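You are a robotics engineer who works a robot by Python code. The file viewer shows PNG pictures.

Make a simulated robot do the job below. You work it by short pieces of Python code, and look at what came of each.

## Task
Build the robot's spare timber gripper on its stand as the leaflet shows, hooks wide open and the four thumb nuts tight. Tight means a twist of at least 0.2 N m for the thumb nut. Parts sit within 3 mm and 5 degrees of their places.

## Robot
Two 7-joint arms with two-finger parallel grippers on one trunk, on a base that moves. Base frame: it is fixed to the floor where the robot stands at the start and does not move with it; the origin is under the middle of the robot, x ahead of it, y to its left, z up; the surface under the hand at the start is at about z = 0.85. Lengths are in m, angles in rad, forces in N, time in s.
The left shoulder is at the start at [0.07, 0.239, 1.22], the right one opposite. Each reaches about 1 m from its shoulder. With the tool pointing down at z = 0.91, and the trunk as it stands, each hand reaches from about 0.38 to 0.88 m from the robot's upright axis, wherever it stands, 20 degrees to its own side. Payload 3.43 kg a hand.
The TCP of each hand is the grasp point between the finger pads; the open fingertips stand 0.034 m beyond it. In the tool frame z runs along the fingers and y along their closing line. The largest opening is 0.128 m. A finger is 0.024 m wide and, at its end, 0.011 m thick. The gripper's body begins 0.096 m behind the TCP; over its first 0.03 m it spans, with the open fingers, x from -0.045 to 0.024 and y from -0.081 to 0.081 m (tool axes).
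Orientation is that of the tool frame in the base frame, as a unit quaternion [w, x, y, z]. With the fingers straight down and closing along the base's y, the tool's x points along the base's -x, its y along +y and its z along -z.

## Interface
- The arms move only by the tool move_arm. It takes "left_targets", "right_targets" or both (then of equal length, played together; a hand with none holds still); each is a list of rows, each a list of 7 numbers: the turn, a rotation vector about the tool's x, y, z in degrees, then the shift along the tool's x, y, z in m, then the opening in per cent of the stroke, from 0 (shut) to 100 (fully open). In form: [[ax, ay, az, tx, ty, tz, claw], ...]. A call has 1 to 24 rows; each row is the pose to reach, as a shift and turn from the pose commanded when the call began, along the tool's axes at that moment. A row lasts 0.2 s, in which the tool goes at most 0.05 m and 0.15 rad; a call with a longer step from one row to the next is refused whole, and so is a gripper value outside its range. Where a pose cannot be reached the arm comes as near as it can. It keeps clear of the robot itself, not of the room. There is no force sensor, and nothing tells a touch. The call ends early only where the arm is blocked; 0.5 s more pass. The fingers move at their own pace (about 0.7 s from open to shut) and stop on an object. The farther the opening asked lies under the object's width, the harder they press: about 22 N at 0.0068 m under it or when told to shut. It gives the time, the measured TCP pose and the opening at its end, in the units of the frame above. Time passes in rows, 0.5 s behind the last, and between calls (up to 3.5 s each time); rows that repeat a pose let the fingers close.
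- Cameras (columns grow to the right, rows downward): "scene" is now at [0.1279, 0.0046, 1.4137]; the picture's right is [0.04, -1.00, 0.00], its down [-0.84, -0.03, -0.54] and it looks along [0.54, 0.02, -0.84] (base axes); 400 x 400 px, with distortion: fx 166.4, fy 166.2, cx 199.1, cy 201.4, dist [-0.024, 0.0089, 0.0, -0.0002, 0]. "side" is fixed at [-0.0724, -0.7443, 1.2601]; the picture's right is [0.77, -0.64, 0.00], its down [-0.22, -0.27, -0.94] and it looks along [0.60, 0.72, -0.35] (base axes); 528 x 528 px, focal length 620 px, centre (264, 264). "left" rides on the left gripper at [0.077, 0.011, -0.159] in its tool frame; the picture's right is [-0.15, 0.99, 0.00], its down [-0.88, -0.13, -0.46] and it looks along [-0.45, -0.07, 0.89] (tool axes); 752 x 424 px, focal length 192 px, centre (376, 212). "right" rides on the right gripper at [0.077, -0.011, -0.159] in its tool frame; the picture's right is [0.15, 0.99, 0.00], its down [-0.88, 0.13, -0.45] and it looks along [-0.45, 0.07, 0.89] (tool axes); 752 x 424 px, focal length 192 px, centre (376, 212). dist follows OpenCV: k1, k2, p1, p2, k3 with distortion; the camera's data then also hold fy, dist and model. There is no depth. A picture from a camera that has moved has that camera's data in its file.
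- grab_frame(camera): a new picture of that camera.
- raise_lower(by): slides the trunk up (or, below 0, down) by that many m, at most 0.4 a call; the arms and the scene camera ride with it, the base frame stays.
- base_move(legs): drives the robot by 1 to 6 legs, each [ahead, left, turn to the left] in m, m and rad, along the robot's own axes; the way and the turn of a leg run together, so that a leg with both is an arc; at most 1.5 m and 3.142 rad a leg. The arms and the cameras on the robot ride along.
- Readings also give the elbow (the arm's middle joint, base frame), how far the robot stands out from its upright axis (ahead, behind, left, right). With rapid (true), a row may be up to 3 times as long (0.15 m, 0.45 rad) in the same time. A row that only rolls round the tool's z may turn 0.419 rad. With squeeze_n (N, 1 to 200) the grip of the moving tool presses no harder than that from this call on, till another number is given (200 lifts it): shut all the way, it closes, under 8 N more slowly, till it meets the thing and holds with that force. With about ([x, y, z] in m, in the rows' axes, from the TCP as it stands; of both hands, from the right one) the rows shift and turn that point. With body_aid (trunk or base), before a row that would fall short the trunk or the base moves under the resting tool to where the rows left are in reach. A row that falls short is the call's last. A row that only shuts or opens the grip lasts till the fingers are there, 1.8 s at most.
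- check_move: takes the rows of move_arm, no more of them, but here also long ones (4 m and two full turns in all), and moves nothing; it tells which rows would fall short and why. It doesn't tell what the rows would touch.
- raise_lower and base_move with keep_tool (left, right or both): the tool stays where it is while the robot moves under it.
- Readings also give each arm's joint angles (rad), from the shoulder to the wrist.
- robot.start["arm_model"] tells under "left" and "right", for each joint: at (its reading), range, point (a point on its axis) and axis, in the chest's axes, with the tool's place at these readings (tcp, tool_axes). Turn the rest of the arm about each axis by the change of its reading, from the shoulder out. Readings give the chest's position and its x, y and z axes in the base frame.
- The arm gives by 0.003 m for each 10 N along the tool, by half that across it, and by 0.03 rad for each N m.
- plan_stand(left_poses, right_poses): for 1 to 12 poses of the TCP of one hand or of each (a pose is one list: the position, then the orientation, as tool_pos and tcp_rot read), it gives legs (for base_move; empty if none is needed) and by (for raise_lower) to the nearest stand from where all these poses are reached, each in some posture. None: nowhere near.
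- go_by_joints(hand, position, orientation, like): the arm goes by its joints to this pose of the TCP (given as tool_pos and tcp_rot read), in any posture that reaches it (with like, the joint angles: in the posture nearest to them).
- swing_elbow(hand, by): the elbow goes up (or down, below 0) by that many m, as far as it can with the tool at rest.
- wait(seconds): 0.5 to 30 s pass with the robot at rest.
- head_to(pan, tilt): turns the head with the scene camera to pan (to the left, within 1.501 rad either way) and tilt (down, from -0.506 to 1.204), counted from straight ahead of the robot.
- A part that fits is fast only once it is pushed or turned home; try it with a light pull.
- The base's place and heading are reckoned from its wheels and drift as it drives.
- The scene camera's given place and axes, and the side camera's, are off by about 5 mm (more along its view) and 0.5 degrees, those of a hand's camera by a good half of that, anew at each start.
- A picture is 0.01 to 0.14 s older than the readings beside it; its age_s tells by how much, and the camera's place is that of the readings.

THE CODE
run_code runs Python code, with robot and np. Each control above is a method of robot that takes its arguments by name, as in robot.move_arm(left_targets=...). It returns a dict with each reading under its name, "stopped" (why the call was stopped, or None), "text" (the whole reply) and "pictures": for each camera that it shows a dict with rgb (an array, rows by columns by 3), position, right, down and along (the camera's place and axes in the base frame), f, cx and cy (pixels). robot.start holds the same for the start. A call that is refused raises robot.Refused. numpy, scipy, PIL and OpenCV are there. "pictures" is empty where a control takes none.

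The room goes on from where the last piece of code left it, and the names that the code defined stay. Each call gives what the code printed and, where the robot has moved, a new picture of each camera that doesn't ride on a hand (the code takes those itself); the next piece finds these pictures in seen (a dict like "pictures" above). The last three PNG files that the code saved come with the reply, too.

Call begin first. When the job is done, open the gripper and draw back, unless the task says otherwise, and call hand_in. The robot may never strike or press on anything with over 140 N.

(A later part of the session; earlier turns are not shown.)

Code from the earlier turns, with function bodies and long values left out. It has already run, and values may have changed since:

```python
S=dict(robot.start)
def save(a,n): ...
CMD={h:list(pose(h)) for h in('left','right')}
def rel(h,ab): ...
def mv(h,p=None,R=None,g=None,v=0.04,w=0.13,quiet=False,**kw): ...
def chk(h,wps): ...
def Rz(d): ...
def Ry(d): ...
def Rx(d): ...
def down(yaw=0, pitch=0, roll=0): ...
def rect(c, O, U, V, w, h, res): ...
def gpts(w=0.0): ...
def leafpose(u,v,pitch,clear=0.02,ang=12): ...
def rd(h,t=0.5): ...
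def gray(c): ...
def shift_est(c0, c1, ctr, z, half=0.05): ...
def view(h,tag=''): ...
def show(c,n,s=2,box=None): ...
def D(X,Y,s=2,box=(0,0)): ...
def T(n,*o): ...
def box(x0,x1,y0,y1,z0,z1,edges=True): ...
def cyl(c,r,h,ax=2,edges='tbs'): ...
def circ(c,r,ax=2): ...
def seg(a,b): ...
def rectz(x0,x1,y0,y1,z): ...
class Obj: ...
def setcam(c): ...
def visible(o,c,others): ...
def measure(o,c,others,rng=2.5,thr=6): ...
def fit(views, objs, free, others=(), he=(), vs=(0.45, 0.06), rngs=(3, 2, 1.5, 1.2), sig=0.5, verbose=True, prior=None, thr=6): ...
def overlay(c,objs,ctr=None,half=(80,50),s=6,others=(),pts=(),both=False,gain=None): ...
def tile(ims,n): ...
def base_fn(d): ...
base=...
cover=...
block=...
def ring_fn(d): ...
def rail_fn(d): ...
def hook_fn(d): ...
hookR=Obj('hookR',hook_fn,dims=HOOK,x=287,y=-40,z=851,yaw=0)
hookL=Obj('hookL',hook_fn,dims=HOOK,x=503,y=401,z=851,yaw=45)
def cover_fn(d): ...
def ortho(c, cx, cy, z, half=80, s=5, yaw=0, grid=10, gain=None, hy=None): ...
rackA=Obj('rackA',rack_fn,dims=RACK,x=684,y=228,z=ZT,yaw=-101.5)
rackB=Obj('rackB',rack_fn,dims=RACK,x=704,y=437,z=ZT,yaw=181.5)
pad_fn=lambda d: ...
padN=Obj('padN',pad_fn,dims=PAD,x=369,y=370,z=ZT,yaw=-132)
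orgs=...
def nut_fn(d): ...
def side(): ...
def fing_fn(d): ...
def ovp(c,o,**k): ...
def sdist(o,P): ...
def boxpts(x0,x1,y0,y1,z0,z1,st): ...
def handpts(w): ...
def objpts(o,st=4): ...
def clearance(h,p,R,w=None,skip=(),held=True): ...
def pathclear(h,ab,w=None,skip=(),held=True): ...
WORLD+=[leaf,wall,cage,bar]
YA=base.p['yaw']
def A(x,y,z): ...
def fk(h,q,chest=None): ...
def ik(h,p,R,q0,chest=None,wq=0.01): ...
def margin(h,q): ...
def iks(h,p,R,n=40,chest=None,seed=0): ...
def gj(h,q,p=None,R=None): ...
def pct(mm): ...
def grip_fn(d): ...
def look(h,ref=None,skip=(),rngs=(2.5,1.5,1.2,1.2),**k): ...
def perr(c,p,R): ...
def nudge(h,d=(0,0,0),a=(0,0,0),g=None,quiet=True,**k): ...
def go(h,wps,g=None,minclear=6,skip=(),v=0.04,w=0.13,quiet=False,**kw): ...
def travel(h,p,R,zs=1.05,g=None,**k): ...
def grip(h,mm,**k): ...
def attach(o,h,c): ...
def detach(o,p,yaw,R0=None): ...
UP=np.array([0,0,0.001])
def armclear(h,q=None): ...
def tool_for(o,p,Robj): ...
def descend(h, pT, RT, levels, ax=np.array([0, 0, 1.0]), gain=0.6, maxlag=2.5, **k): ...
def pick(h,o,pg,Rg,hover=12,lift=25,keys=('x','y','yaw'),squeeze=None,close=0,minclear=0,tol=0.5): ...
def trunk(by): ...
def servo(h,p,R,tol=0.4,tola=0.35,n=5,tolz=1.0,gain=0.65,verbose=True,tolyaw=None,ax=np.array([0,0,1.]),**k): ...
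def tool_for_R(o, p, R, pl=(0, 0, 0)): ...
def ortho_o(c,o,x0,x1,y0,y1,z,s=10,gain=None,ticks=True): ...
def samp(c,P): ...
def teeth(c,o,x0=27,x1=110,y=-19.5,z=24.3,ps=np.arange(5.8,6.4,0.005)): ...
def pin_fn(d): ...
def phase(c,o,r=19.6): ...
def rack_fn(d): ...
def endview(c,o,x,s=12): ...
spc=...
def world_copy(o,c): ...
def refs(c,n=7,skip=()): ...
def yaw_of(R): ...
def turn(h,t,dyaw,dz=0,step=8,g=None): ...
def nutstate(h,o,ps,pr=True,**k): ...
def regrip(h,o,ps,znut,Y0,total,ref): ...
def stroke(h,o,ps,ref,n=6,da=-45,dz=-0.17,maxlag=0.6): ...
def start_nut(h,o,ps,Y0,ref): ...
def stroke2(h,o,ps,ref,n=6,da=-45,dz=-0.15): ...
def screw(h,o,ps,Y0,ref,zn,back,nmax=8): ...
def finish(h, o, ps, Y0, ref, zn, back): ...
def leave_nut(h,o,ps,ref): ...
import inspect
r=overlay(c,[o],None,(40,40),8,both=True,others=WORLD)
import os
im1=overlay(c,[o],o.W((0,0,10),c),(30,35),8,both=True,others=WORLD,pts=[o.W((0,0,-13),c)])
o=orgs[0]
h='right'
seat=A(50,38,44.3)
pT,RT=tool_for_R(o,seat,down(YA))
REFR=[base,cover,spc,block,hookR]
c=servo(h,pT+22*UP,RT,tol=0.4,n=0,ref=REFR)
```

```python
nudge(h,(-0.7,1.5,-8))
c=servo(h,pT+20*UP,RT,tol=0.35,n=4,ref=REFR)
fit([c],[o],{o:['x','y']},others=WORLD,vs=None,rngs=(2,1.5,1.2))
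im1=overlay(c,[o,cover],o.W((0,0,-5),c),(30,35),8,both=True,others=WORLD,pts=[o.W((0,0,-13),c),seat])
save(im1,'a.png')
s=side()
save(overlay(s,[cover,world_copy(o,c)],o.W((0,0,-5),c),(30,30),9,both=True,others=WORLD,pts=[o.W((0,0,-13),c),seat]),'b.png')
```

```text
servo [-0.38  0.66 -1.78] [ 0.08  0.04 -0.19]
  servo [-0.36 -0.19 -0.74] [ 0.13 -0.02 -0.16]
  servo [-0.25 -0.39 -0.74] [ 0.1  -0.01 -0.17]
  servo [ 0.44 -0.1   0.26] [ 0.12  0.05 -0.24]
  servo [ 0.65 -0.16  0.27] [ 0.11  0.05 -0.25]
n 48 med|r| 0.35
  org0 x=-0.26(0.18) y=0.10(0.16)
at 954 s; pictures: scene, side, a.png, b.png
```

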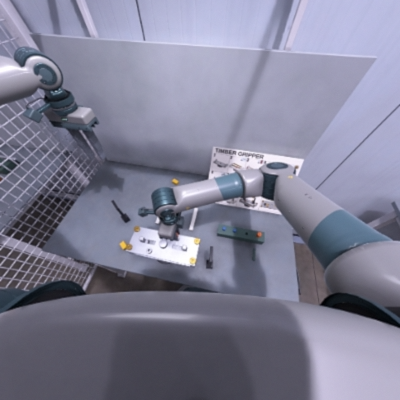

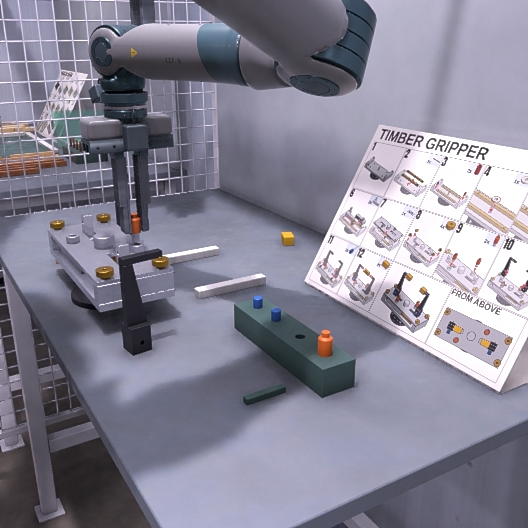

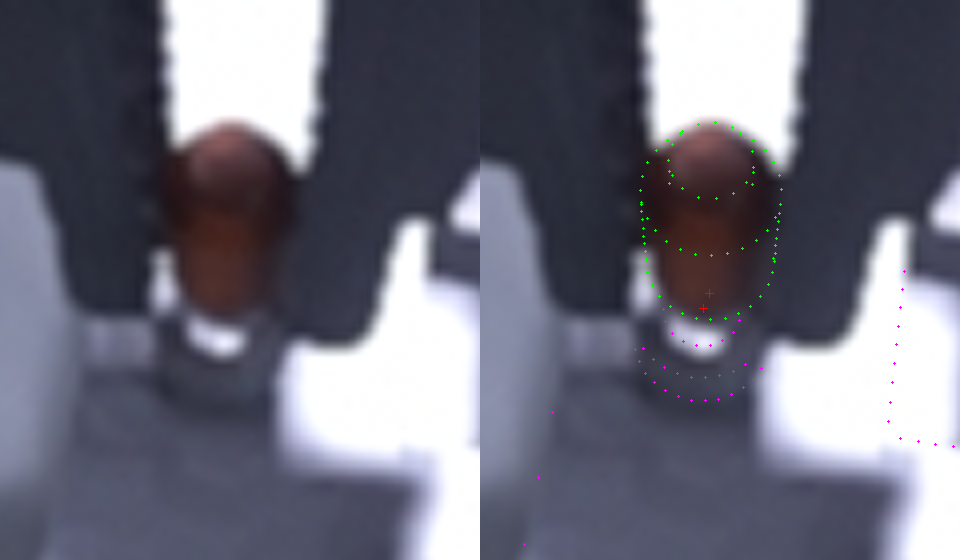

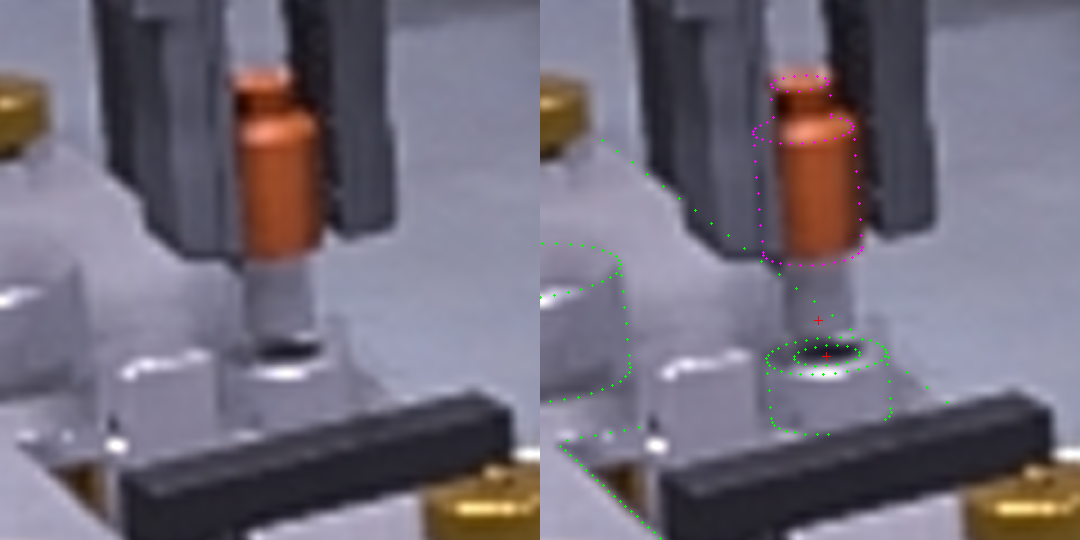

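```python
pT,RT=tool_for_R(o,seat,down(YA))
c,lag=descend(h,pT,RT,[18,16,14,12,9,6,3,0],ref=REFR)
s=side()
save(overlay(s,[cover,world_copy(o,c)],o.W((0,0,-5),c),(30,30),9,both=True,others=WORLD,pts=[o.W((0,0,-13),c),seat]),'b.png')
```

```text
aim 18.0 at 18.90 lag 0.90 lat [-0.3  -0.44  0.  ] ang [ 0.09 -0.01 -0.16] w 0.0168
  aim 16.0 at 16.79 lag 0.79 lat [0.42 0.79 0.  ] ang [ 0.06 -0.   -0.19] w 0.0168
  aim 14.0 at 15.09 lag 1.09 lat [ 0.37 -0.14  0.  ] ang [ 0.07 -0.02 -0.17] w 0.0168
  aim 12.0 at 12.79 lag 0.79 lat [ 0.12 -0.14  0.  ] ang [ 0.06  0.05 -0.22] w 0.0168
  aim 9.0 at 10.04 lag 1.04 lat [ 0.33 -0.08  0.  ] ang [ 0.04  0.06 -0.16] w 0.0168
  aim 6.0 at 7.39 lag 1.39 lat [-0.07  0.32  0.  ] ang [-0.14 -0.02 -0.13] w 0.0168
  aim 3.0 at 3.97 lag 0.97 lat [-0.03  0.01  0.  ] ang [ 0.09  0.03 -0.16] w 0.0168
  aim 0.0 at 1.07 lag 1.07 lat [ 0.38 -0.01  0.  ] ang [ 0.01  0.15 -0.2 ] w 0.0168
at 959 s; pictures: scene, side, b.png
```

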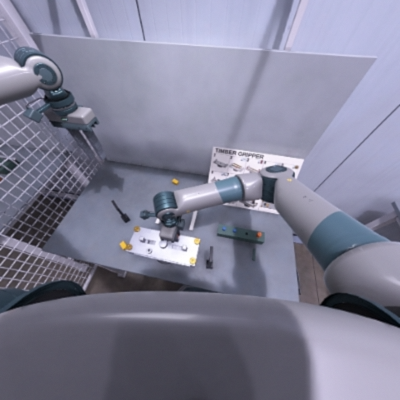

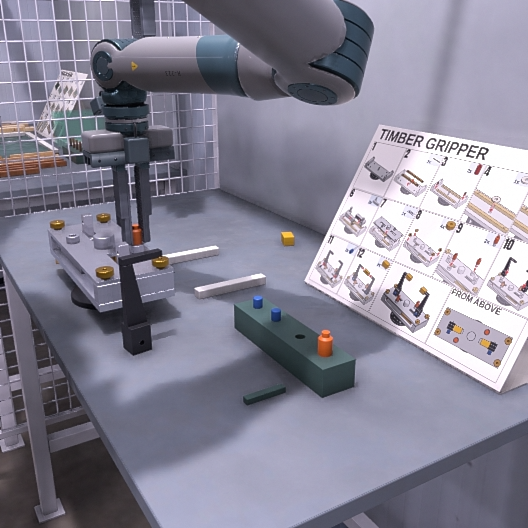

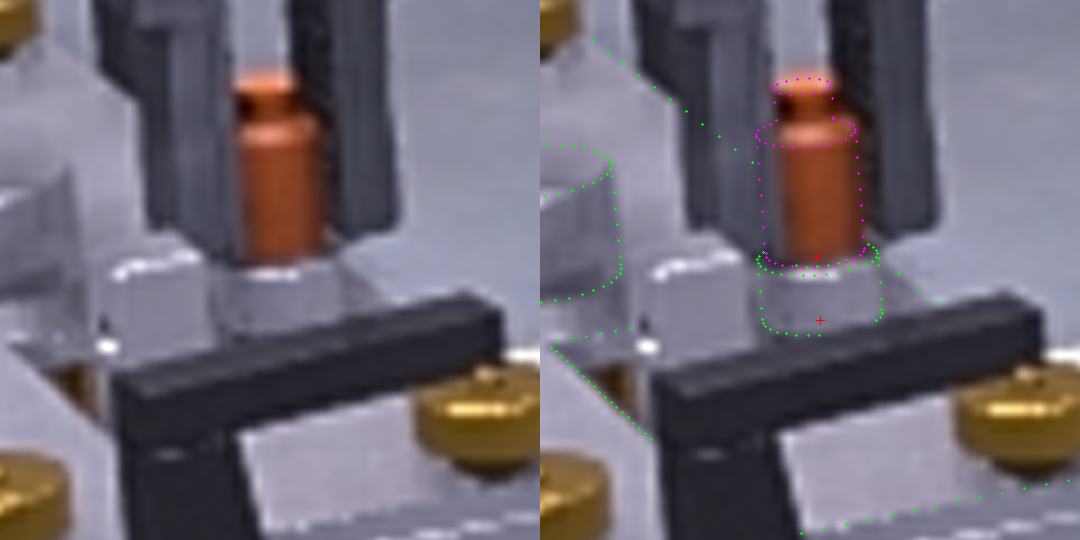

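```python
c,lag=descend(h,pT,RT,[-1.5,-3,-4.5],ref=REFR,maxlag=4)
fit([c],[o],{o:['z']},others=WORLD,vs=None,rngs=(2,1.5,1.2))
print('pull')
for k in range(5):
    nudge(h,(0,0,1.6),v=0.006);c=look(h,ref=REFR);e,a=perr(c,pT,RT)
    print('cmd',np.round((CMD[h][0]-pT)*1000,2),'meas',np.round((np.array(S['right_tool_pos'])-pT)*1000,2),'vis',np.round(-e,2))
s=side()
save(overlay(s,[cover,world_copy(o,c)],seat,(30,30),9,both=True,others=WORLD,pts=[seat]),'b.png')
```

```text
aim -1.5 at 0.03 lag 1.53 lat [-0.04 -0.48  0.  ] ang [ 0.12  0.13 -0.18] w 0.0168
  aim -3.0 at -0.02 lag 2.98 lat [-0.04 -0.47  0.  ] ang [ 0.09  0.14 -0.19] w 0.0168
  aim -4.5 at 0.00 lag 4.50 lat [-0.05 -0.46  0.  ] ang [ 0.09  0.14 -0.19] w 0.0168
  lagging
n 42 med|r| 0.35
  org0 z=37.52(0.39)
pull
cmd [-0.07  1.06 -2.98] meas [0.36 0.39 0.01] vis [0.08 0.44 0.04]
cmd [-0.07  1.06 -1.38] meas [0.36 0.39 0.01] vis [0.08 0.46 0.01]
cmd [-0.07  1.06  0.22] meas [0.36 0.39 0.01] vis [0.07 0.43 0.03]
cmd [-0.07  1.06  1.82] meas [0.36 0.39 0.01] vis [0.05 0.46 0.02]
cmd [-0.07  1.06  3.42] meas [0.36 0.39 0.01] vis [0.04 0.45 0.02]
at 962 s; pictures: scene, side, b.png
```

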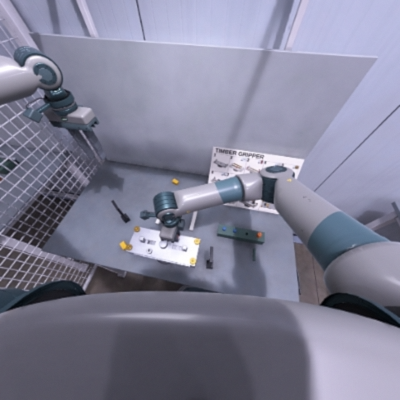

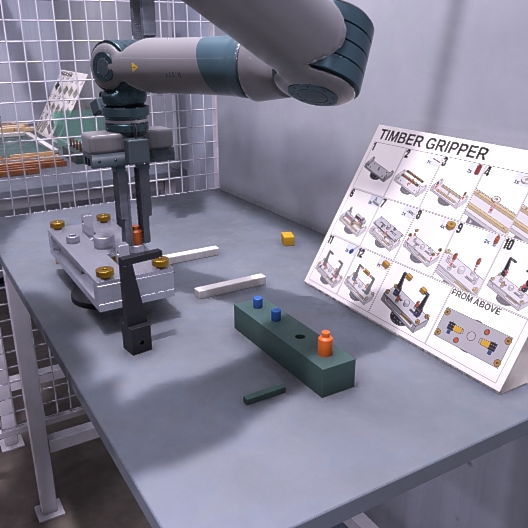

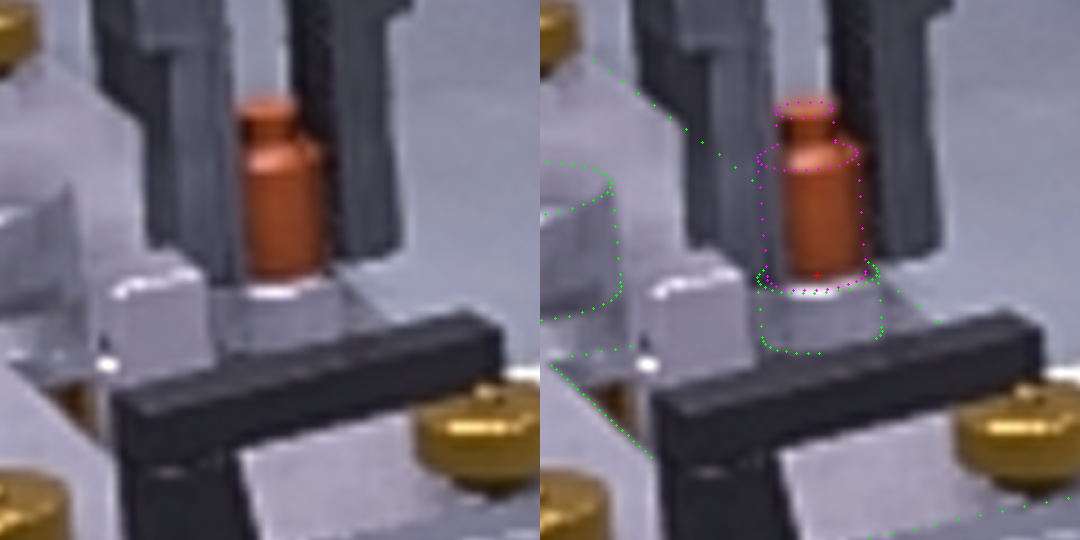

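```python
nudge(h,(0.3,-0.5,-3.4),v=0.006)
grip(h,32)
detach(o,seat,0)
nudge(h,(0,0,45),v=0.015)
c=look(h,ref=REFR)
fit([c],[o],{o:['x','y']},others=WORLD,vs=None)
print(seat*1000)
o=orgs[1]
pg=o.W((0,0,37));Rg=down(YA)
travel(h,pg+24*UP,Rg,zs=1.06)
c=look(h)
fit([c],[o],{o:['x','y']},others=WORLD,vs=None)
save(overlay(c,[o,block],o.W((0,0,10)),(30,35),8,both=True,others=WORLD),'a.png')
```

```text
n 66 med|r| 0.18
  org0 x=378.57(0.12) y=112.50(0.15)
[378.4989 112.4407 946.3901]
clear [(8.8, 'org1'), (26.9, 'block'), (30.2, 'org0')]
right at [ 0.4284 -0.2662  0.9512] err mm [ 2.7 -1.2  1.6] deg [-0.17 -0.15  0.27] w 0.0317
n 66 med|r| 0.27
  org1 x=425.94(0.15) y=-264.91(0.16)
at 969 s; pictures: scene, side, a.png
```

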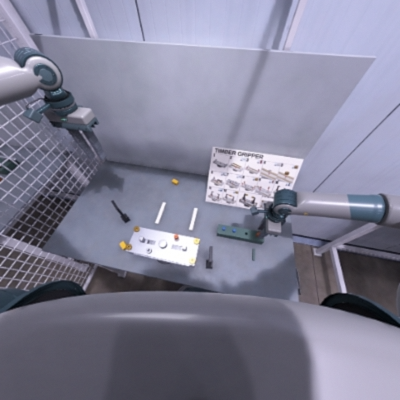

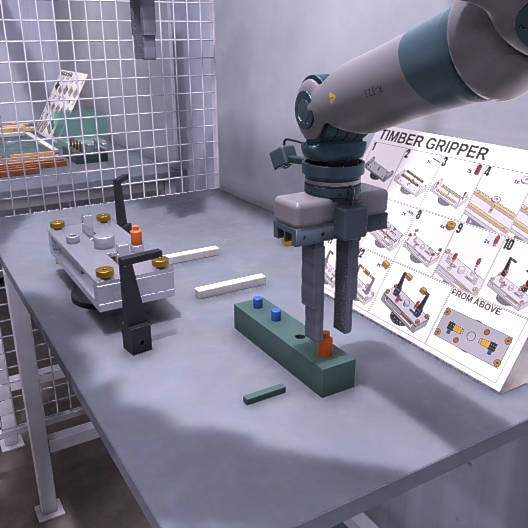

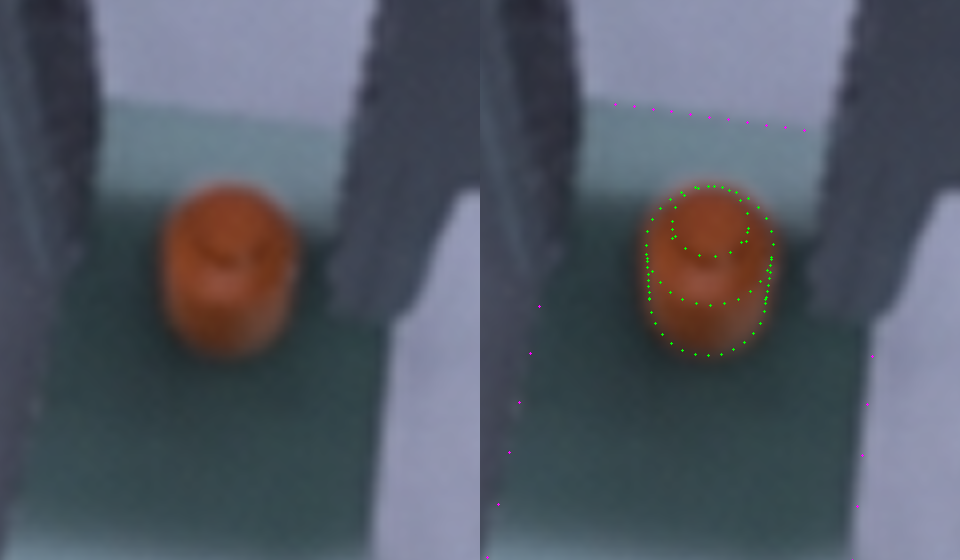

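```python
seat=A(-50,-38,44.3)
print(chk(h,[(np.r_[CMD[h][0][:2],1.04],down(YA)),(seat+90*UP,down(YA)),(seat+65*UP,down(YA)),(seat+32*UP,down(YA))])['text'])
print(chk(h,[(np.r_[CMD[h][0][:2],1.04],down(YA)),(seat+90*UP,down(YA+40)),(seat+65*UP,down(YA+40)),(seat+32*UP,down(YA+40))])['text'])
```

```text
every row is in reach
every row is in reach
at 969 s; pictures: scene, side
```

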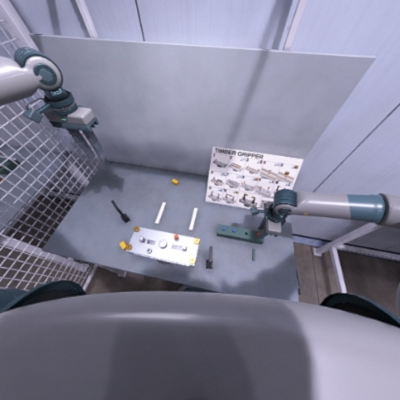

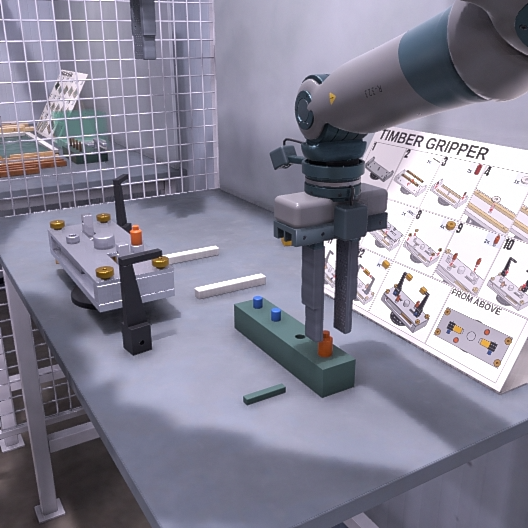

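```python
pg=o.W((0,0,37))
c=pick(h,o,pg,Rg,hover=24,lift=40,keys=('x','y'))
im1=overlay(c,[o],o.W((0,0,10),c),(30,35),8,both=True,others=WORLD,pts=[o.W((0,0,-13),c)])
save(im1,'a.png')
s=side()
save(overlay(s,[world_copy(o,c)],o.W((0,0,-5),c),(30,40),7,both=True,others=WORLD,pts=[o.W((0,0,-15),c)]),'b.png')
```

```text
servo [-1.93  1.96 -1.52] [ 0.34  0.21 -0.13]
  servo [-0.31 -0.11  0.85] [ 0.23  0.2  -0.17]
at grasp [ 0.8807  0.2033 -1.1745] [ 0.368   0.1445 -0.1288]
at grasp [-0.4427  0.4907  0.3999] [ 0.2925  0.1488 -0.0932]
gripped 16.9 [-0.1939  0.1663  0.1796] [ 0.3048  0.0576 -0.0931]
expected [ 0.32 -0.29 36.82] w 0.0169
n 63 med|r| 0.20
  org1 x=0.19(0.17) y=0.32(0.13)
at 973 s; pictures: scene, side, a.png, b.png
```

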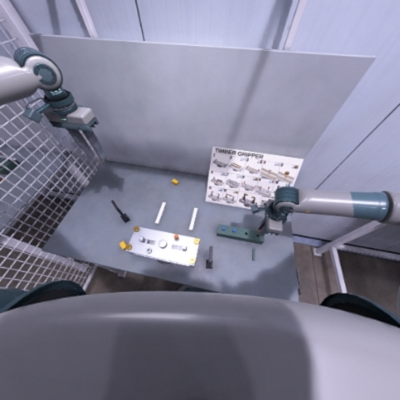

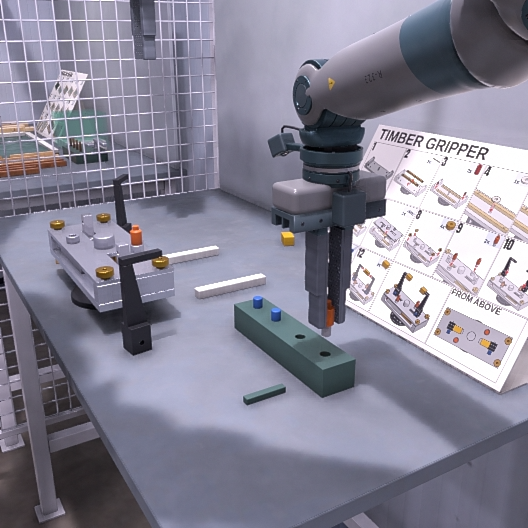

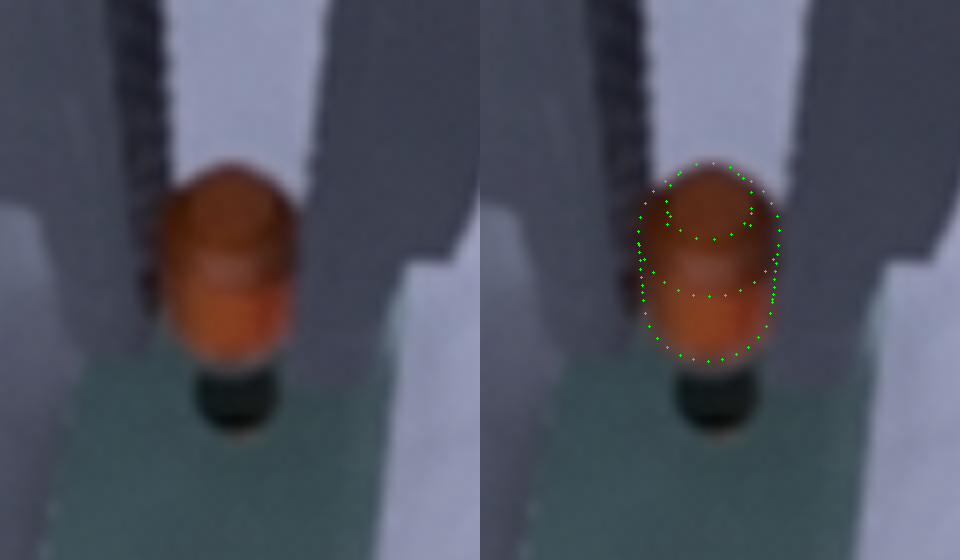

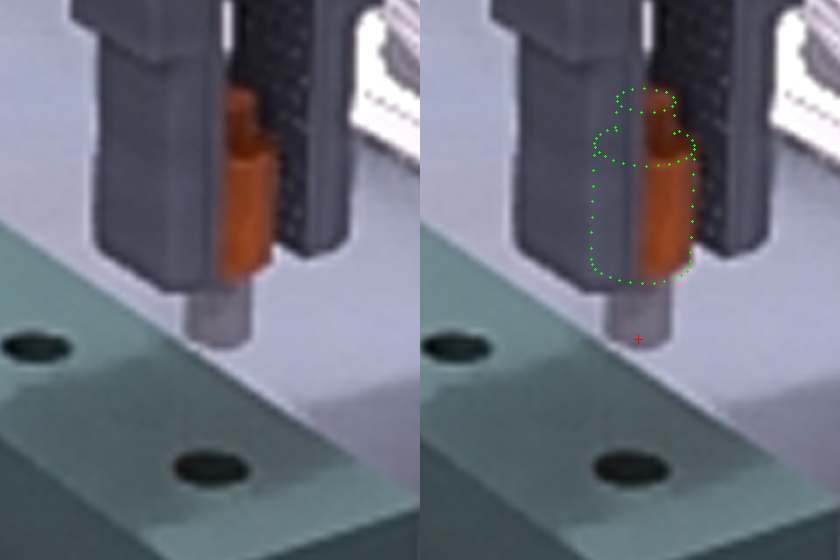

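```python
pT,RT=tool_for_R(o,seat,down(YA));print(pT)
travel(h,pT+26*UP,RT,zs=1.05)
REFL=[base,cover,spc,padN,hookL]
print(armclear(h))
c=servo(h,pT+20*UP,RT,tol=0.4,n=4,ref=REFL)
fit([c],[o],{o:['x','y']},others=WORLD,vs=None,rngs=(2,1.5,1.2))
im1=overlay(c,[o,cover],o.W((0,0,-5),c),(30,35),8,both=True,others=WORLD,pts=[o.W((0,0,-15),c),seat])
save(im1,'a.png')
s=side()
save(overlay(s,[cover,world_copy(o,c)],o.W((0,0,-5),c),(30,30),9,both=True,others=WORLD,pts=[o.W((0,0,-15),c),seat]),'b.png')
```

```text
[0.3191 0.2232 0.9832]
clear [(25.9, 'cover'), (28.6, 'rackA'), (33.7, 'hookR')]
right at [0.3194 0.2188 1.0096] err mm [ 0.3 -4.4  0.4] deg [ 0.07 -0.09  0.27] w 0.0169
[(188, 'cover'), (198, 'hookR'), (210, 'base')]
  servo [-0.14  4.12 -6.15] [ 0.01 -0.   -0.15]
  servo [-0.06 -0.08 -1.45] [ 0.07  0.03 -0.15]
  servo [-0.26 -0.03  0.33] [ 0.04  0.02 -0.18]
n 65 med|r| 0.30
  org1 x=0.23(0.16) y=0.23(0.12)
at 979 s; pictures: scene, side, a.png, b.png
```

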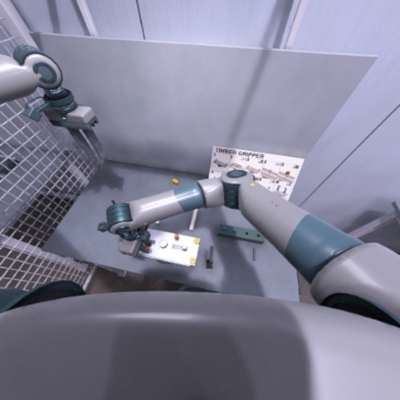

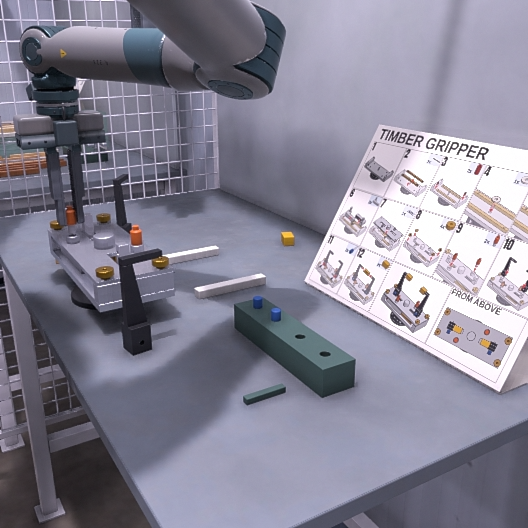

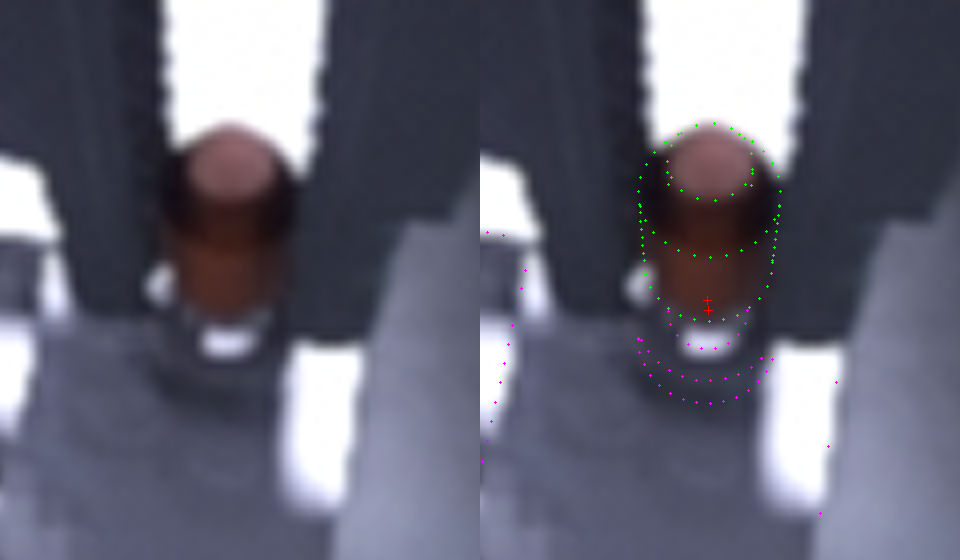

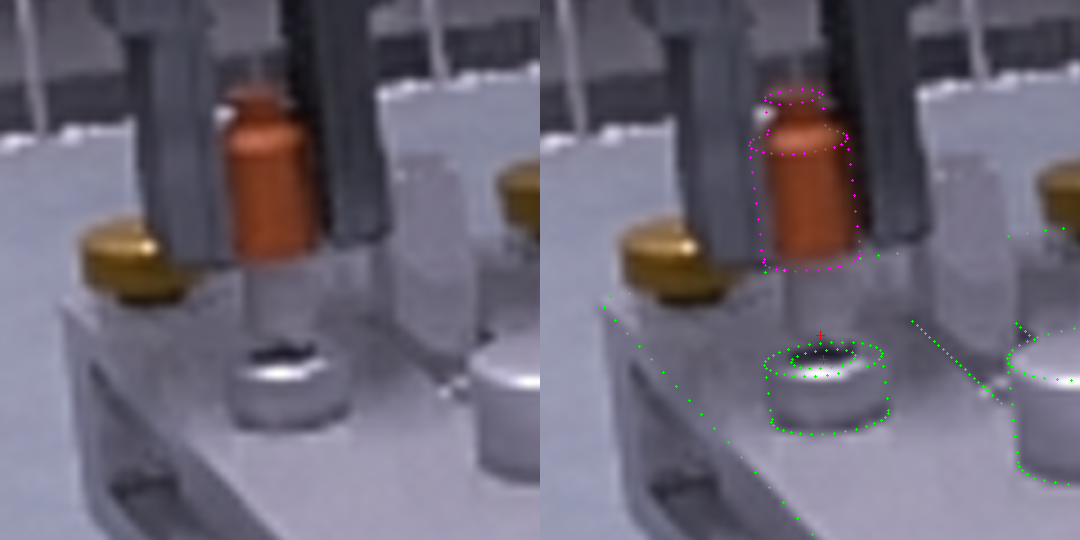

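```python
pT,RT=tool_for_R(o,seat,down(YA))
c,lag=descend(h,pT,RT,[18,16,14,12,9,6,3,0],ref=REFL)
def pulltest(h,pT,RT,ax=np.array([0,0,1.]),upto=3.2,**k):
    # commanded offset relative to the measured pose, along ax
    m0=np.array(S[h+'_tool_pos'])
    cur=(CMD[h][0]-m0)@ax*1000
    for lv in (0,upto/2,upto):
        nudge(h,ax*(lv-cur),v=0.006);cur=lv
        print(' pull cmd %.1f moved %.2f'%(lv,(np.array(S[h+'_tool_pos'])-m0)@ax*1000))
    mvd=(np.array(S[h+'_tool_pos'])-m0)@ax*1000
    nudge(h,-ax*upto,v=0.006)
    return mvd
if lag<2.5:
    c,lag=descend(h,pT,RT,[-1.5,-3,-4.5],ref=REFL,maxlag=4)
    print(pulltest(h,pT,RT))
c=look(h,ref=REFL)
s=side()
save(overlay(s,[cover,world_copy(o,c)],seat,(30,30),9,both=True,others=WORLD,pts=[seat]),'b.png')
```

```text
aim 18.0 at 18.84 lag 0.84 lat [ 0.63 -0.25  0.  ] ang [ 0.11  0.01 -0.22] w 0.0169
  aim 16.0 at 15.64 lag -0.36 lat [-0.   -0.33  0.  ] ang [-0.02 -0.02 -0.15] w 0.0169
  aim 14.0 at 13.77 lag -0.23 lat [-0.16 -0.41  0.  ] ang [ 0.12  0.02 -0.22] w 0.0169
  aim 12.0 at 12.04 lag 0.04 lat [ 0.57 -0.2   0.  ] ang [ 0.06  0.18 -0.13] w 0.0169
  aim 9.0 at 8.54 lag -0.46 lat [-0.03  0.16  0.  ] ang [ 0.01  0.   -0.14] w 0.0169
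  aim 6.0 at 5.55 lag -0.45 lat [0.31 0.04 0.  ] ang [ 0.03  0.14 -0.15] w 0.0169
  aim 3.0 at 3.10 lag 0.10 lat [ 0.01 -0.71  0.  ] ang [ 0.15  0.08 -0.18] w 0.0169
  aim 0.0 at 0.11 lag 0.11 lat [-0.09 -0.49  0.  ] ang [ 0.07  0.01 -0.21] w 0.0169
  aim -1.5 at -0.12 lag 1.38 lat [-0.31 -0.22  0.  ] ang [ 0.18  0.02 -0.19] w 0.0169
  aim -3.0 at -0.09 lag 2.91 lat [-0.25 -0.18  0.  ] ang [ 0.11  0.07 -0.19] w 0.0169
  aim -4.5 at -0.12 lag 4.38 lat [-0.25 -0.18  0.  ] ang [ 0.11  0.08 -0.19] w 0.0169
  lagging
 pull cmd 0.0 moved 0.00
 pull cmd 1.6 moved 0.00
 pull cmd 3.2 moved 3.40
3.3999999999999586
at 988 s; pictures: scene, side, b.png
```

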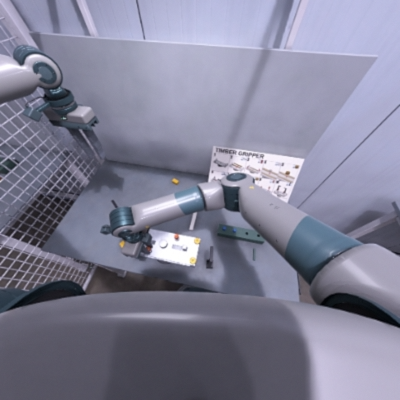

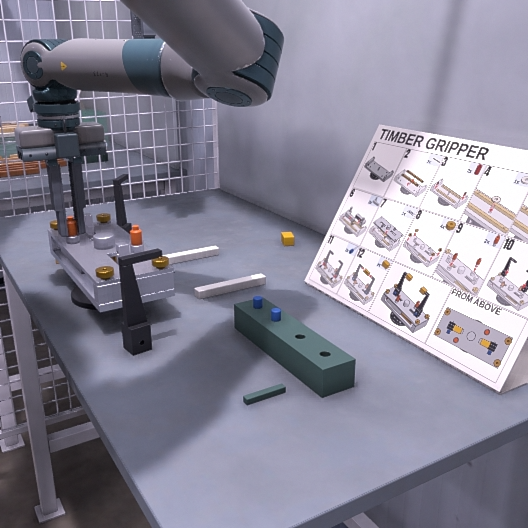

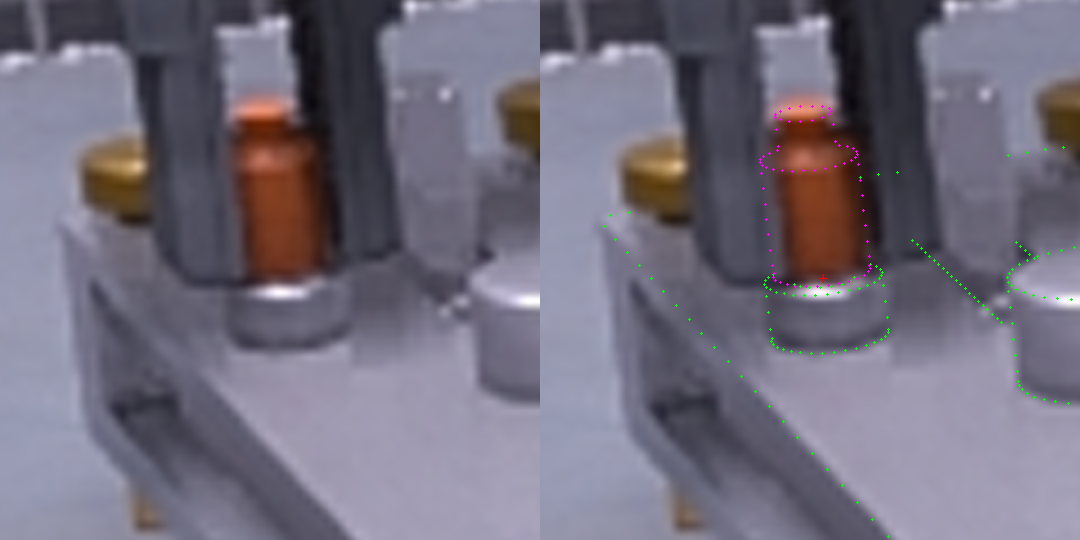

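```python
fit([c],[o],{o:['z']},others=WORLD,vs=None,rngs=(2,1.5,1.2))
print(perr(c,pT,RT))
c,lag=descend(h,pT,RT,[-1.5,-3,-4.5,-5.5],ref=REFL,maxlag=6)
m0=np.array(S[h+'_tool_pos']);cur=(CMD[h][0]-m0)[2]*1000;print(cur)
for lv in (0,1,1.6,2.1):
    nudge(h,(0,0,lv-cur),v=0.006);cur=lv
    print(' pull cmd %.1f moved %.2f'%(lv,(np.array(S[h+'_tool_pos'])-m0)[2]*1000))
c=look(h,ref=REFL);print(perr(c,pT,RT))
```

```text
n 60 med|r| 0.25
  org1 z=37.25(0.34)
(array([ 0.2236,  0.1899, -1.3013]), array([-0.0665,  0.228 , -0.1856]))
  aim -1.5 at 0.11 lag 1.61 lat [0.16 0.1  0.  ] ang [-0.08 -0.   -0.14] w 0.0169
  aim -3.0 at 0.12 lag 3.12 lat [-0.06 -0.19  0.  ] ang [-0.03  0.03 -0.14] w 0.0169
  aim -4.5 at 0.11 lag 4.61 lat [-0.08 -0.19  0.  ] ang [-0.04  0.01 -0.16] w 0.0169
  aim -5.5 at 0.13 lag 5.63 lat [-0.12 -0.2   0.  ] ang [-0.04  0.   -0.16] w 0.0169
-6.493048729286244
 pull cmd 0.0 moved 0.00
 pull cmd 1.0 moved 0.00
 pull cmd 1.6 moved 0.00
 pull cmd 2.1 moved 0.00
(array([-0.1705, -0.1803, -0.1231]), array([-0.0585, -0.0547, -0.1338]))
at 991 s; pictures: scene, side
```

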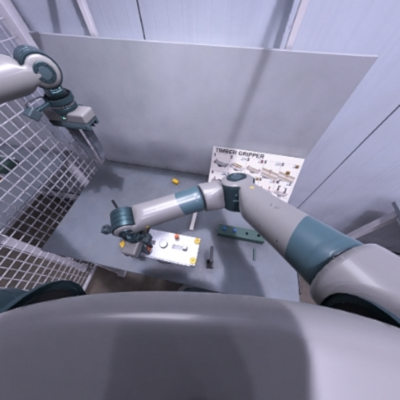

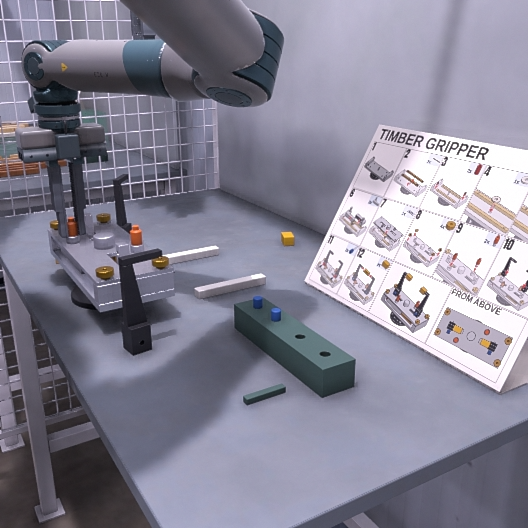

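```python
nudge(h,(0,0,-2.1-4.5),v=0.006);print((np.array(S[h+'_tool_pos'])-m0)*1000)
nudge(h,(0,0,4.5),v=0.006)
grip(h,32)
detach(o,seat,0)
nudge(h,(0,0,12),v=0.01)
nudge(h,(0,0,-6),v=0.006)
m1=np.array(S[h+'_tool_pos']);cur=(CMD[h][0]-m1)[2]*1000;print(cur)
for lv in (0,1,1.6,2.1,3.2):
    nudge(h,(0,0,lv-cur),v=0.006);cur=lv
    print(' free cmd %.1f moved %.2f'%(lv,(np.array(S[h+'_tool_pos'])-m1)[2]*1000))
nudge(h,(0,0,40),v=0.015)
c=look(h,ref=REFL)
fit([c],[o],{o:['x','y']},others=WORLD,vs=None);print(seat*1000)
s=side()
save(overlay(s,[cover,orgs[0],orgs[1]],A(0,0,44),(70,40),7,both=True,others=WORLD),'b.png')
```

```text
[-0.1  0.   0. ]
1.1999999999999789
 free cmd 0.0 moved -0.90
 free cmd 1.0 moved -0.80
 free cmd 1.6 moved 1.00
 free cmd 2.1 moved 2.60
 free cmd 3.2 moved 2.80
n 70 med|r| 0.15
  org1 x=319.56(0.11) y=223.32(0.15)
[319.4399 223.2921 946.3901]
at 997 s; pictures: scene, side, b.png
```

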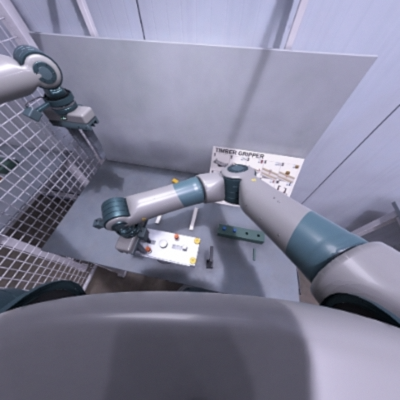

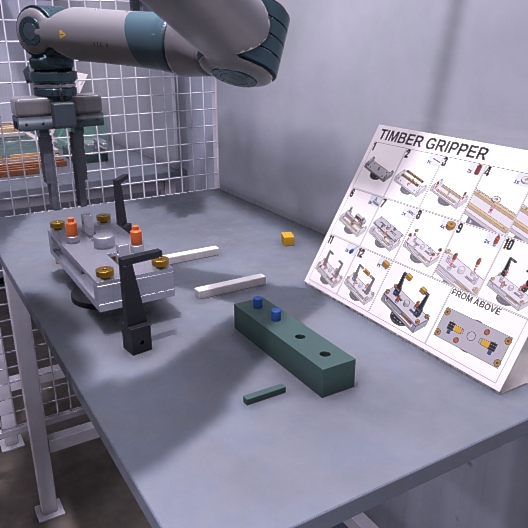

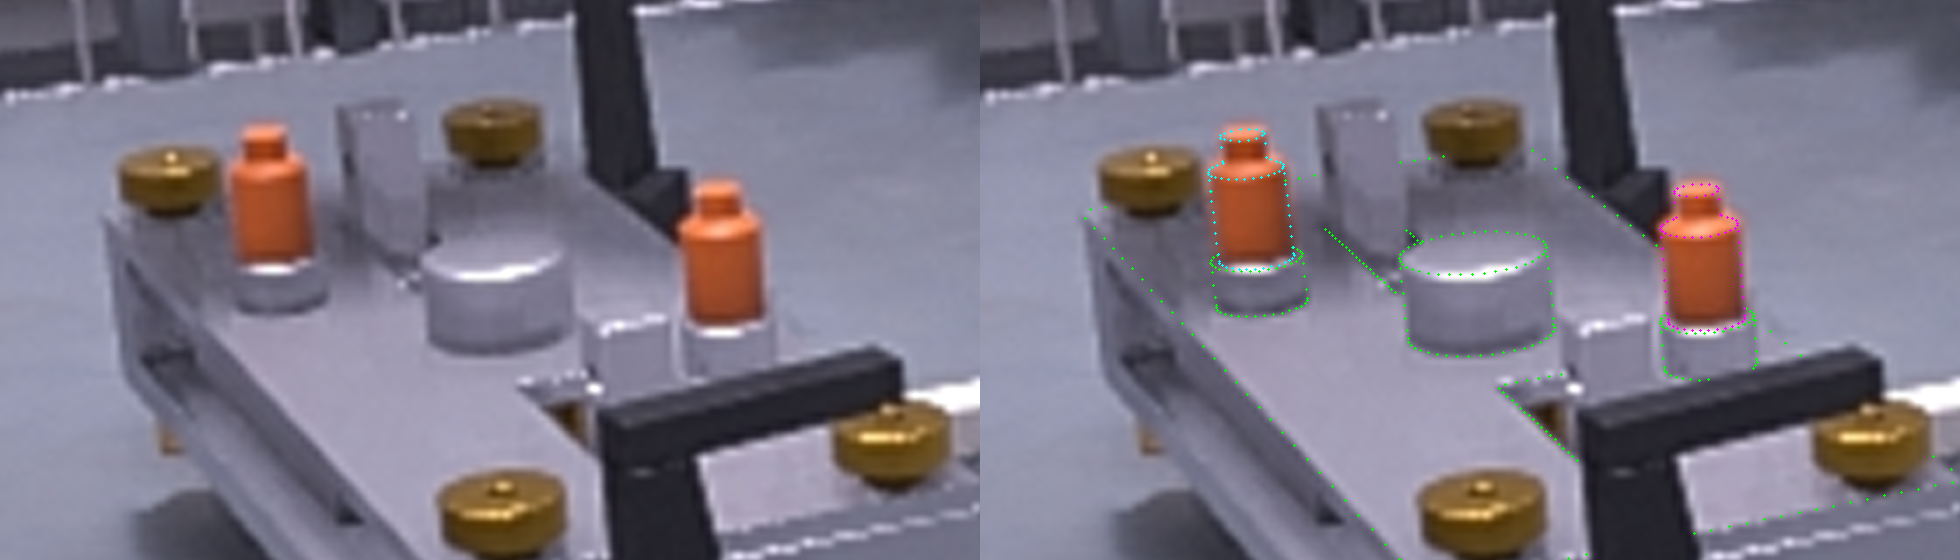

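```python
print(hookR.p,hookR.d);print(hookR.prims())
print(rackB.p,rackA.p,rackB.d)
o=hookR;yw=o.p['yaw']
pg=o.W((0,0,19+34));Rg=down(yw)
print(clearance(h,pg,Rg,w=46))
print(chk(h,[(np.r_[CMD[h][0][:2],1.05],down(YA)),(np.array([0.36,0.0,1.06]),down(-40)),(np.r_[pg[:2],1.05],Rg),(pg+60*UP,Rg),(pg,Rg),(pg+130*UP,Rg),(A(94.9,0,130),down(YA+180)),(A(94.9,0,86),down(YA+180)),(A(94.9,0,215),down(YA+180))])['text'])
print(S['right_joint angles'])
```

```text
{'x': np.float64(289.5440171241043), 'y': np.float64(-34.77210666606878), 'z': 851, 'yaw': np.float64(-1.8024230415463367), 'rx': 0, 'ry': 0} {'a': np.float64(28.49103921916803), 'b': np.float64(29.15675143178515), 'hb': np.float64(37.559604890540555), 't0': np.float64(-14.105863626788448), 't1': np.float64(44.77719137974816), 'tw': np.float64(11.61884797622184), 'tt': np.float64(8.530898973231498), 'H': np.float64(135.73380929561546), 'sw': np.float64(11.07763874217388), 's0': np.float64(14.853876693684322), 's1': np.float64(-0.19311626008223962), 'hz': np.float64(17.32773688003909), 'hr': np.float64(1.477182374239295)}
[('box', array([-14.2455, -14.5784,   0.    ]), array([14.2455, 14.5784, 37.5596]), True), ('box', array([-14.1059,  -5.8094, 127.2029]), array([ 44.7772,   5.8094, 135.7338]), True), ('box', array([-14.1059,  -5.5388,  37.5596]), array([ -0.1931,   5.5388, 127.2029]), False), ('seg', array([-14.1059,  -5.5388,  37.5596]), array([-14.1059,  -5.5388, 127.2029])), ('seg', array([14.8539, -5.5388, 37.5596]), array([ -0.1931,  -5.5388, 127.2029])), ('circ', array([  0.    , -14.5784,  17.3277]), np.float64(1.477182374239295), 1), ('seg', array([-14.1059,   5.5388,  37.5596]), array([-14.1059,   5.5388, 127.2029])), ('seg', array([14.8539,  5.5388, 37.5596]), array([ -0.1931,   5.5388, 127.2029])), ('circ',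 array([ 0.    , 14.5784, 17.3277]), np.float64(1.477182374239295), 1)]
{'x': np.float64(333.91900192331394), 'y': np.float64(74.19969355730846), 'z': np.float64(902.3116074860619), 'yaw': np.float64(81.26060074705939), 'rx': 0, 'ry': 0} {'x': np.float64(363.9958022394567), 'y': np.float64(261.2688220365442), 'z': np.float64(902.9957127406673), 'yaw': np.float64(-99.29761554162097), 'rx': 0, 'ry': 0} {'x0': np.float64(-17.847247626632146), 'x1': np.float64(111.74347168240553), 'y0': np.float64(-46.96072300557595), 'y1': np.float64(-21.80927805546088), 'H': np.float64(24.28418255667496), 'bx': np.float64(17.970664518063714), 'by': np.float64(11.899365422384543), 'pw': np.float64(15.387628982021097), 'PH': np.float64(64.12941835481027), 'hz': np.float64(48.875766214093815), 'hr': np.float64(1.9883095213802202)}
[(8.4, 'hookR'), (18.2, 'cover'), (18.5, 'base'), (19.4, 'nut3'), (19.8, 'table'), (38.5, 'rackB'), (55.1, 'nut0'), (65.0, 'rail1'), (65.5, 'red1'), (75.9, 'org0'), (80.1, 'rail2'), (125.7, 'pinion'), (129.6, 'rackA'), (130.0, 'block'), (143.2, 'washer'), (146.5, 'blue1'), (147.9, 'blue0'), (158.2, 'spacers'), (168.8, 'bar'), (170.2, 'org1'), (250.1, 'red0'), (255.2, 'nut1'), (257.2, 'nut2')]
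right hand would fall short: row 7, 8, 9 (row 7: joint 6, 7 at its end (1 is at the shoulder); short by 0.013 m and 0.524 rad; another posture of the arm reaches the last pose; with body_aid the robot looks for a place from which the rows are in reach)
[1.121, -0.262, -1.696, 1.749, -2.004, 1.644, 0.607]
at 997 s; pictures: scene, side
```

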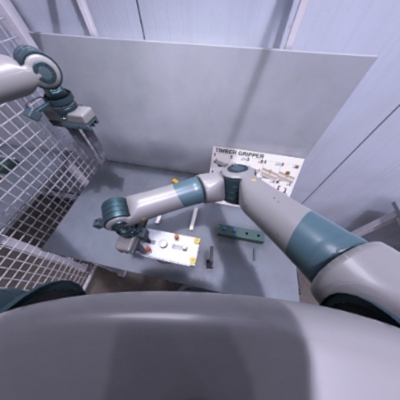

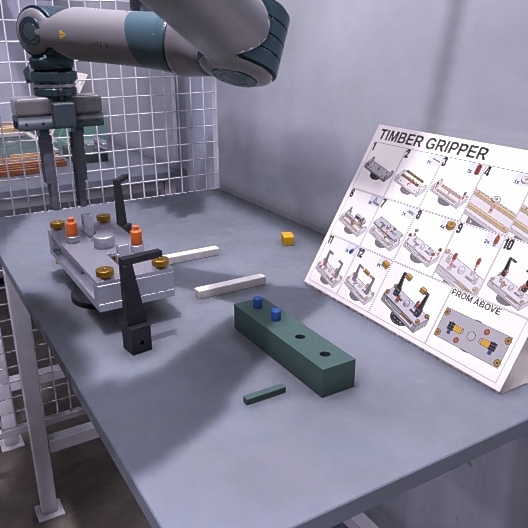

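```python
Rg=down(yw-180)
print(clearance(h,pg,Rg,w=46)[:5])
print(chk(h,[(np.r_[CMD[h][0][:2],1.05],down(YA)),(np.array([0.36,0.0,1.06]),down(-140)),(np.r_[pg[:2],1.05],Rg),(pg+60*UP,Rg),(pg,Rg),(pg+130*UP,Rg),(A(94.9,0,135),down(YA)),(A(94.9,0,86),down(YA)),(A(94.9,0,215),down(YA))])['text'])
```

```text
[(8.4, 'hookR'), (18.2, 'cover'), (18.5, 'base'), (19.4, 'nut3'), (19.8, 'table')]
every row is in reach
at 997 s; pictures: scene, side
```

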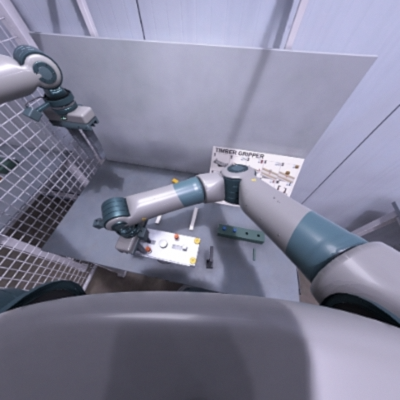

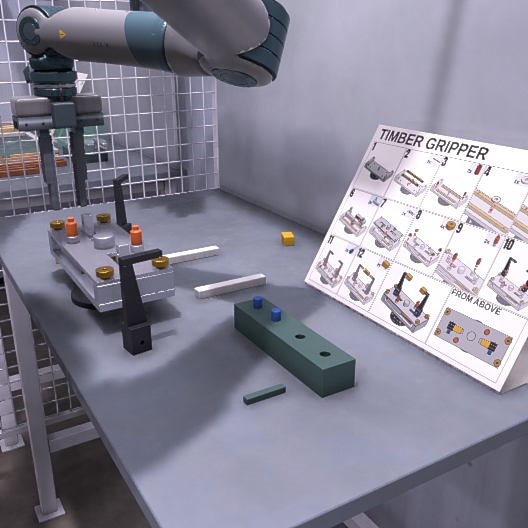

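```python
REFR=[base,cover,spc,block,orgs[0],orgs[1]]
go(h,[(A(-50,-38,145),down(YA)),(A(94.9,0,145),down(YA)),(A(94.9,0,112),down(YA))],g=pct(46))
c1=look(h,ref=REFR)
go(h,[(A(70,-25,125),down(YA+35))])
c2=look(h,ref=REFR)
s=side()
print(rackB.prims())
fit([c1,c2],[rackB]+REFR,{rackB:['x','y']},others=WORLD)
print('postB',base.L(rackB.W((0,0,60))) if True else 0)
save(np.vstack([overlay(c,[rackB,cover],A(94.9,0,50),(35,25),10,both=True,others=WORLD) for c in (c1,c2)]),'a.png')
```

```text
clear [(20.4, 'rackB'), (27.2, 'org0'), (31.2, 'org1')]
right at [0.3334 0.0712 1.0143] err mm [-0.4 -3.   0.2] deg [-0.09 -0.07  0.18] w 0.0457
clear [(19.0, 'rackB'), (20.4, 'org0'), (38.5, 'nut3')]
right at [0.3133 0.0997 1.0281] err mm [ 0.2 -3.1  1. ] deg [-0.41 -0.01  0.33] w 0.0457
[('box', array([-17.8472, -46.9607,   0.    ]), array([111.7435, -21.8093,  24.2842]), False), ('box', array([-17.8472, -21.8093,   0.    ]), array([17.9707, 11.8994, 24.2842]), False), ('box', array([-7.6938, -7.6938, 24.2842]), array([ 7.6938,  7.6938, 64.1294]), True), ('box', array([ 28.    , -21.8093,   0.    ]), array([111.7435, -17.8093,  23.2842]), False), ('circ', array([ 0.    ,  7.6938, 48.8758]), np.float64(1.9883095213802202), 1), ('circ', array([ 0.    , -7.6938, 48.8758]), np.float64(1.9883095213802202), 1), ('seg', array([-17.8472, -46.9607,   0.    ]), array([111.7435, -46.9607,   0.    ])), ('seg', array([-17.8472, -46.9607,   0.    ]), array([-17.8472,  11.8994,   0.    ])), ('seg', array([-17.8472,  11.8994,   0.    ]), array([17.9707, 11.8994,  0.    ])), ('seg', array([17.9707, 11.8994,  0.    ]), array([ 17.9707, -21.8093,   0.    ])), ('seg', array([111.7435, -46.9607,   0.    ]), array([111.7435, -21.8093,   0.    ])), ('seg', array([-17.8472, -46.9607,  24.2842]), array([111.7435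, -46.9607,  24.2842])), ('seg', array([-17.8472, -46.9607,  24.2842]), array([-17.8472,  11.8994,  24.2842])), ('seg', array([-17.8472,  11.8994,  24.2842]), array([17.9707, 11.8994, 24.2842])), ('seg', array([17.9707, 11.8994, 24.2842]), array([ 17.9707, -21.8093,  24.2842])), ('seg', array([111.7435, -46.9607,  24.2842]), array([111.7435, -21.8093,  24.2842])), ('seg', array([-17.8472, -46.9607,   0.    ]), array([-17.8472, -46.9607,  24.2842])), ('seg', array([111.7435, -46.9607,   0.    ]), array([111.7435, -46.9607,  24.2842])), ('seg', array([-17.8472,  11.8994,   0.    ]), array([-17.8472,  11.8994,  24.2842])), ('seg', array([17.9707, 11.8994,  0.    ]), array([17.9707, 11.8994, 24.2842]))]
n 1291 med|r| 0.26
  rackB x=333.23(0.12) y=74.75(0.20)
postB [94.4342 -0.666  60.2215]
at 1001 s; pictures: scene, side, a.png
```

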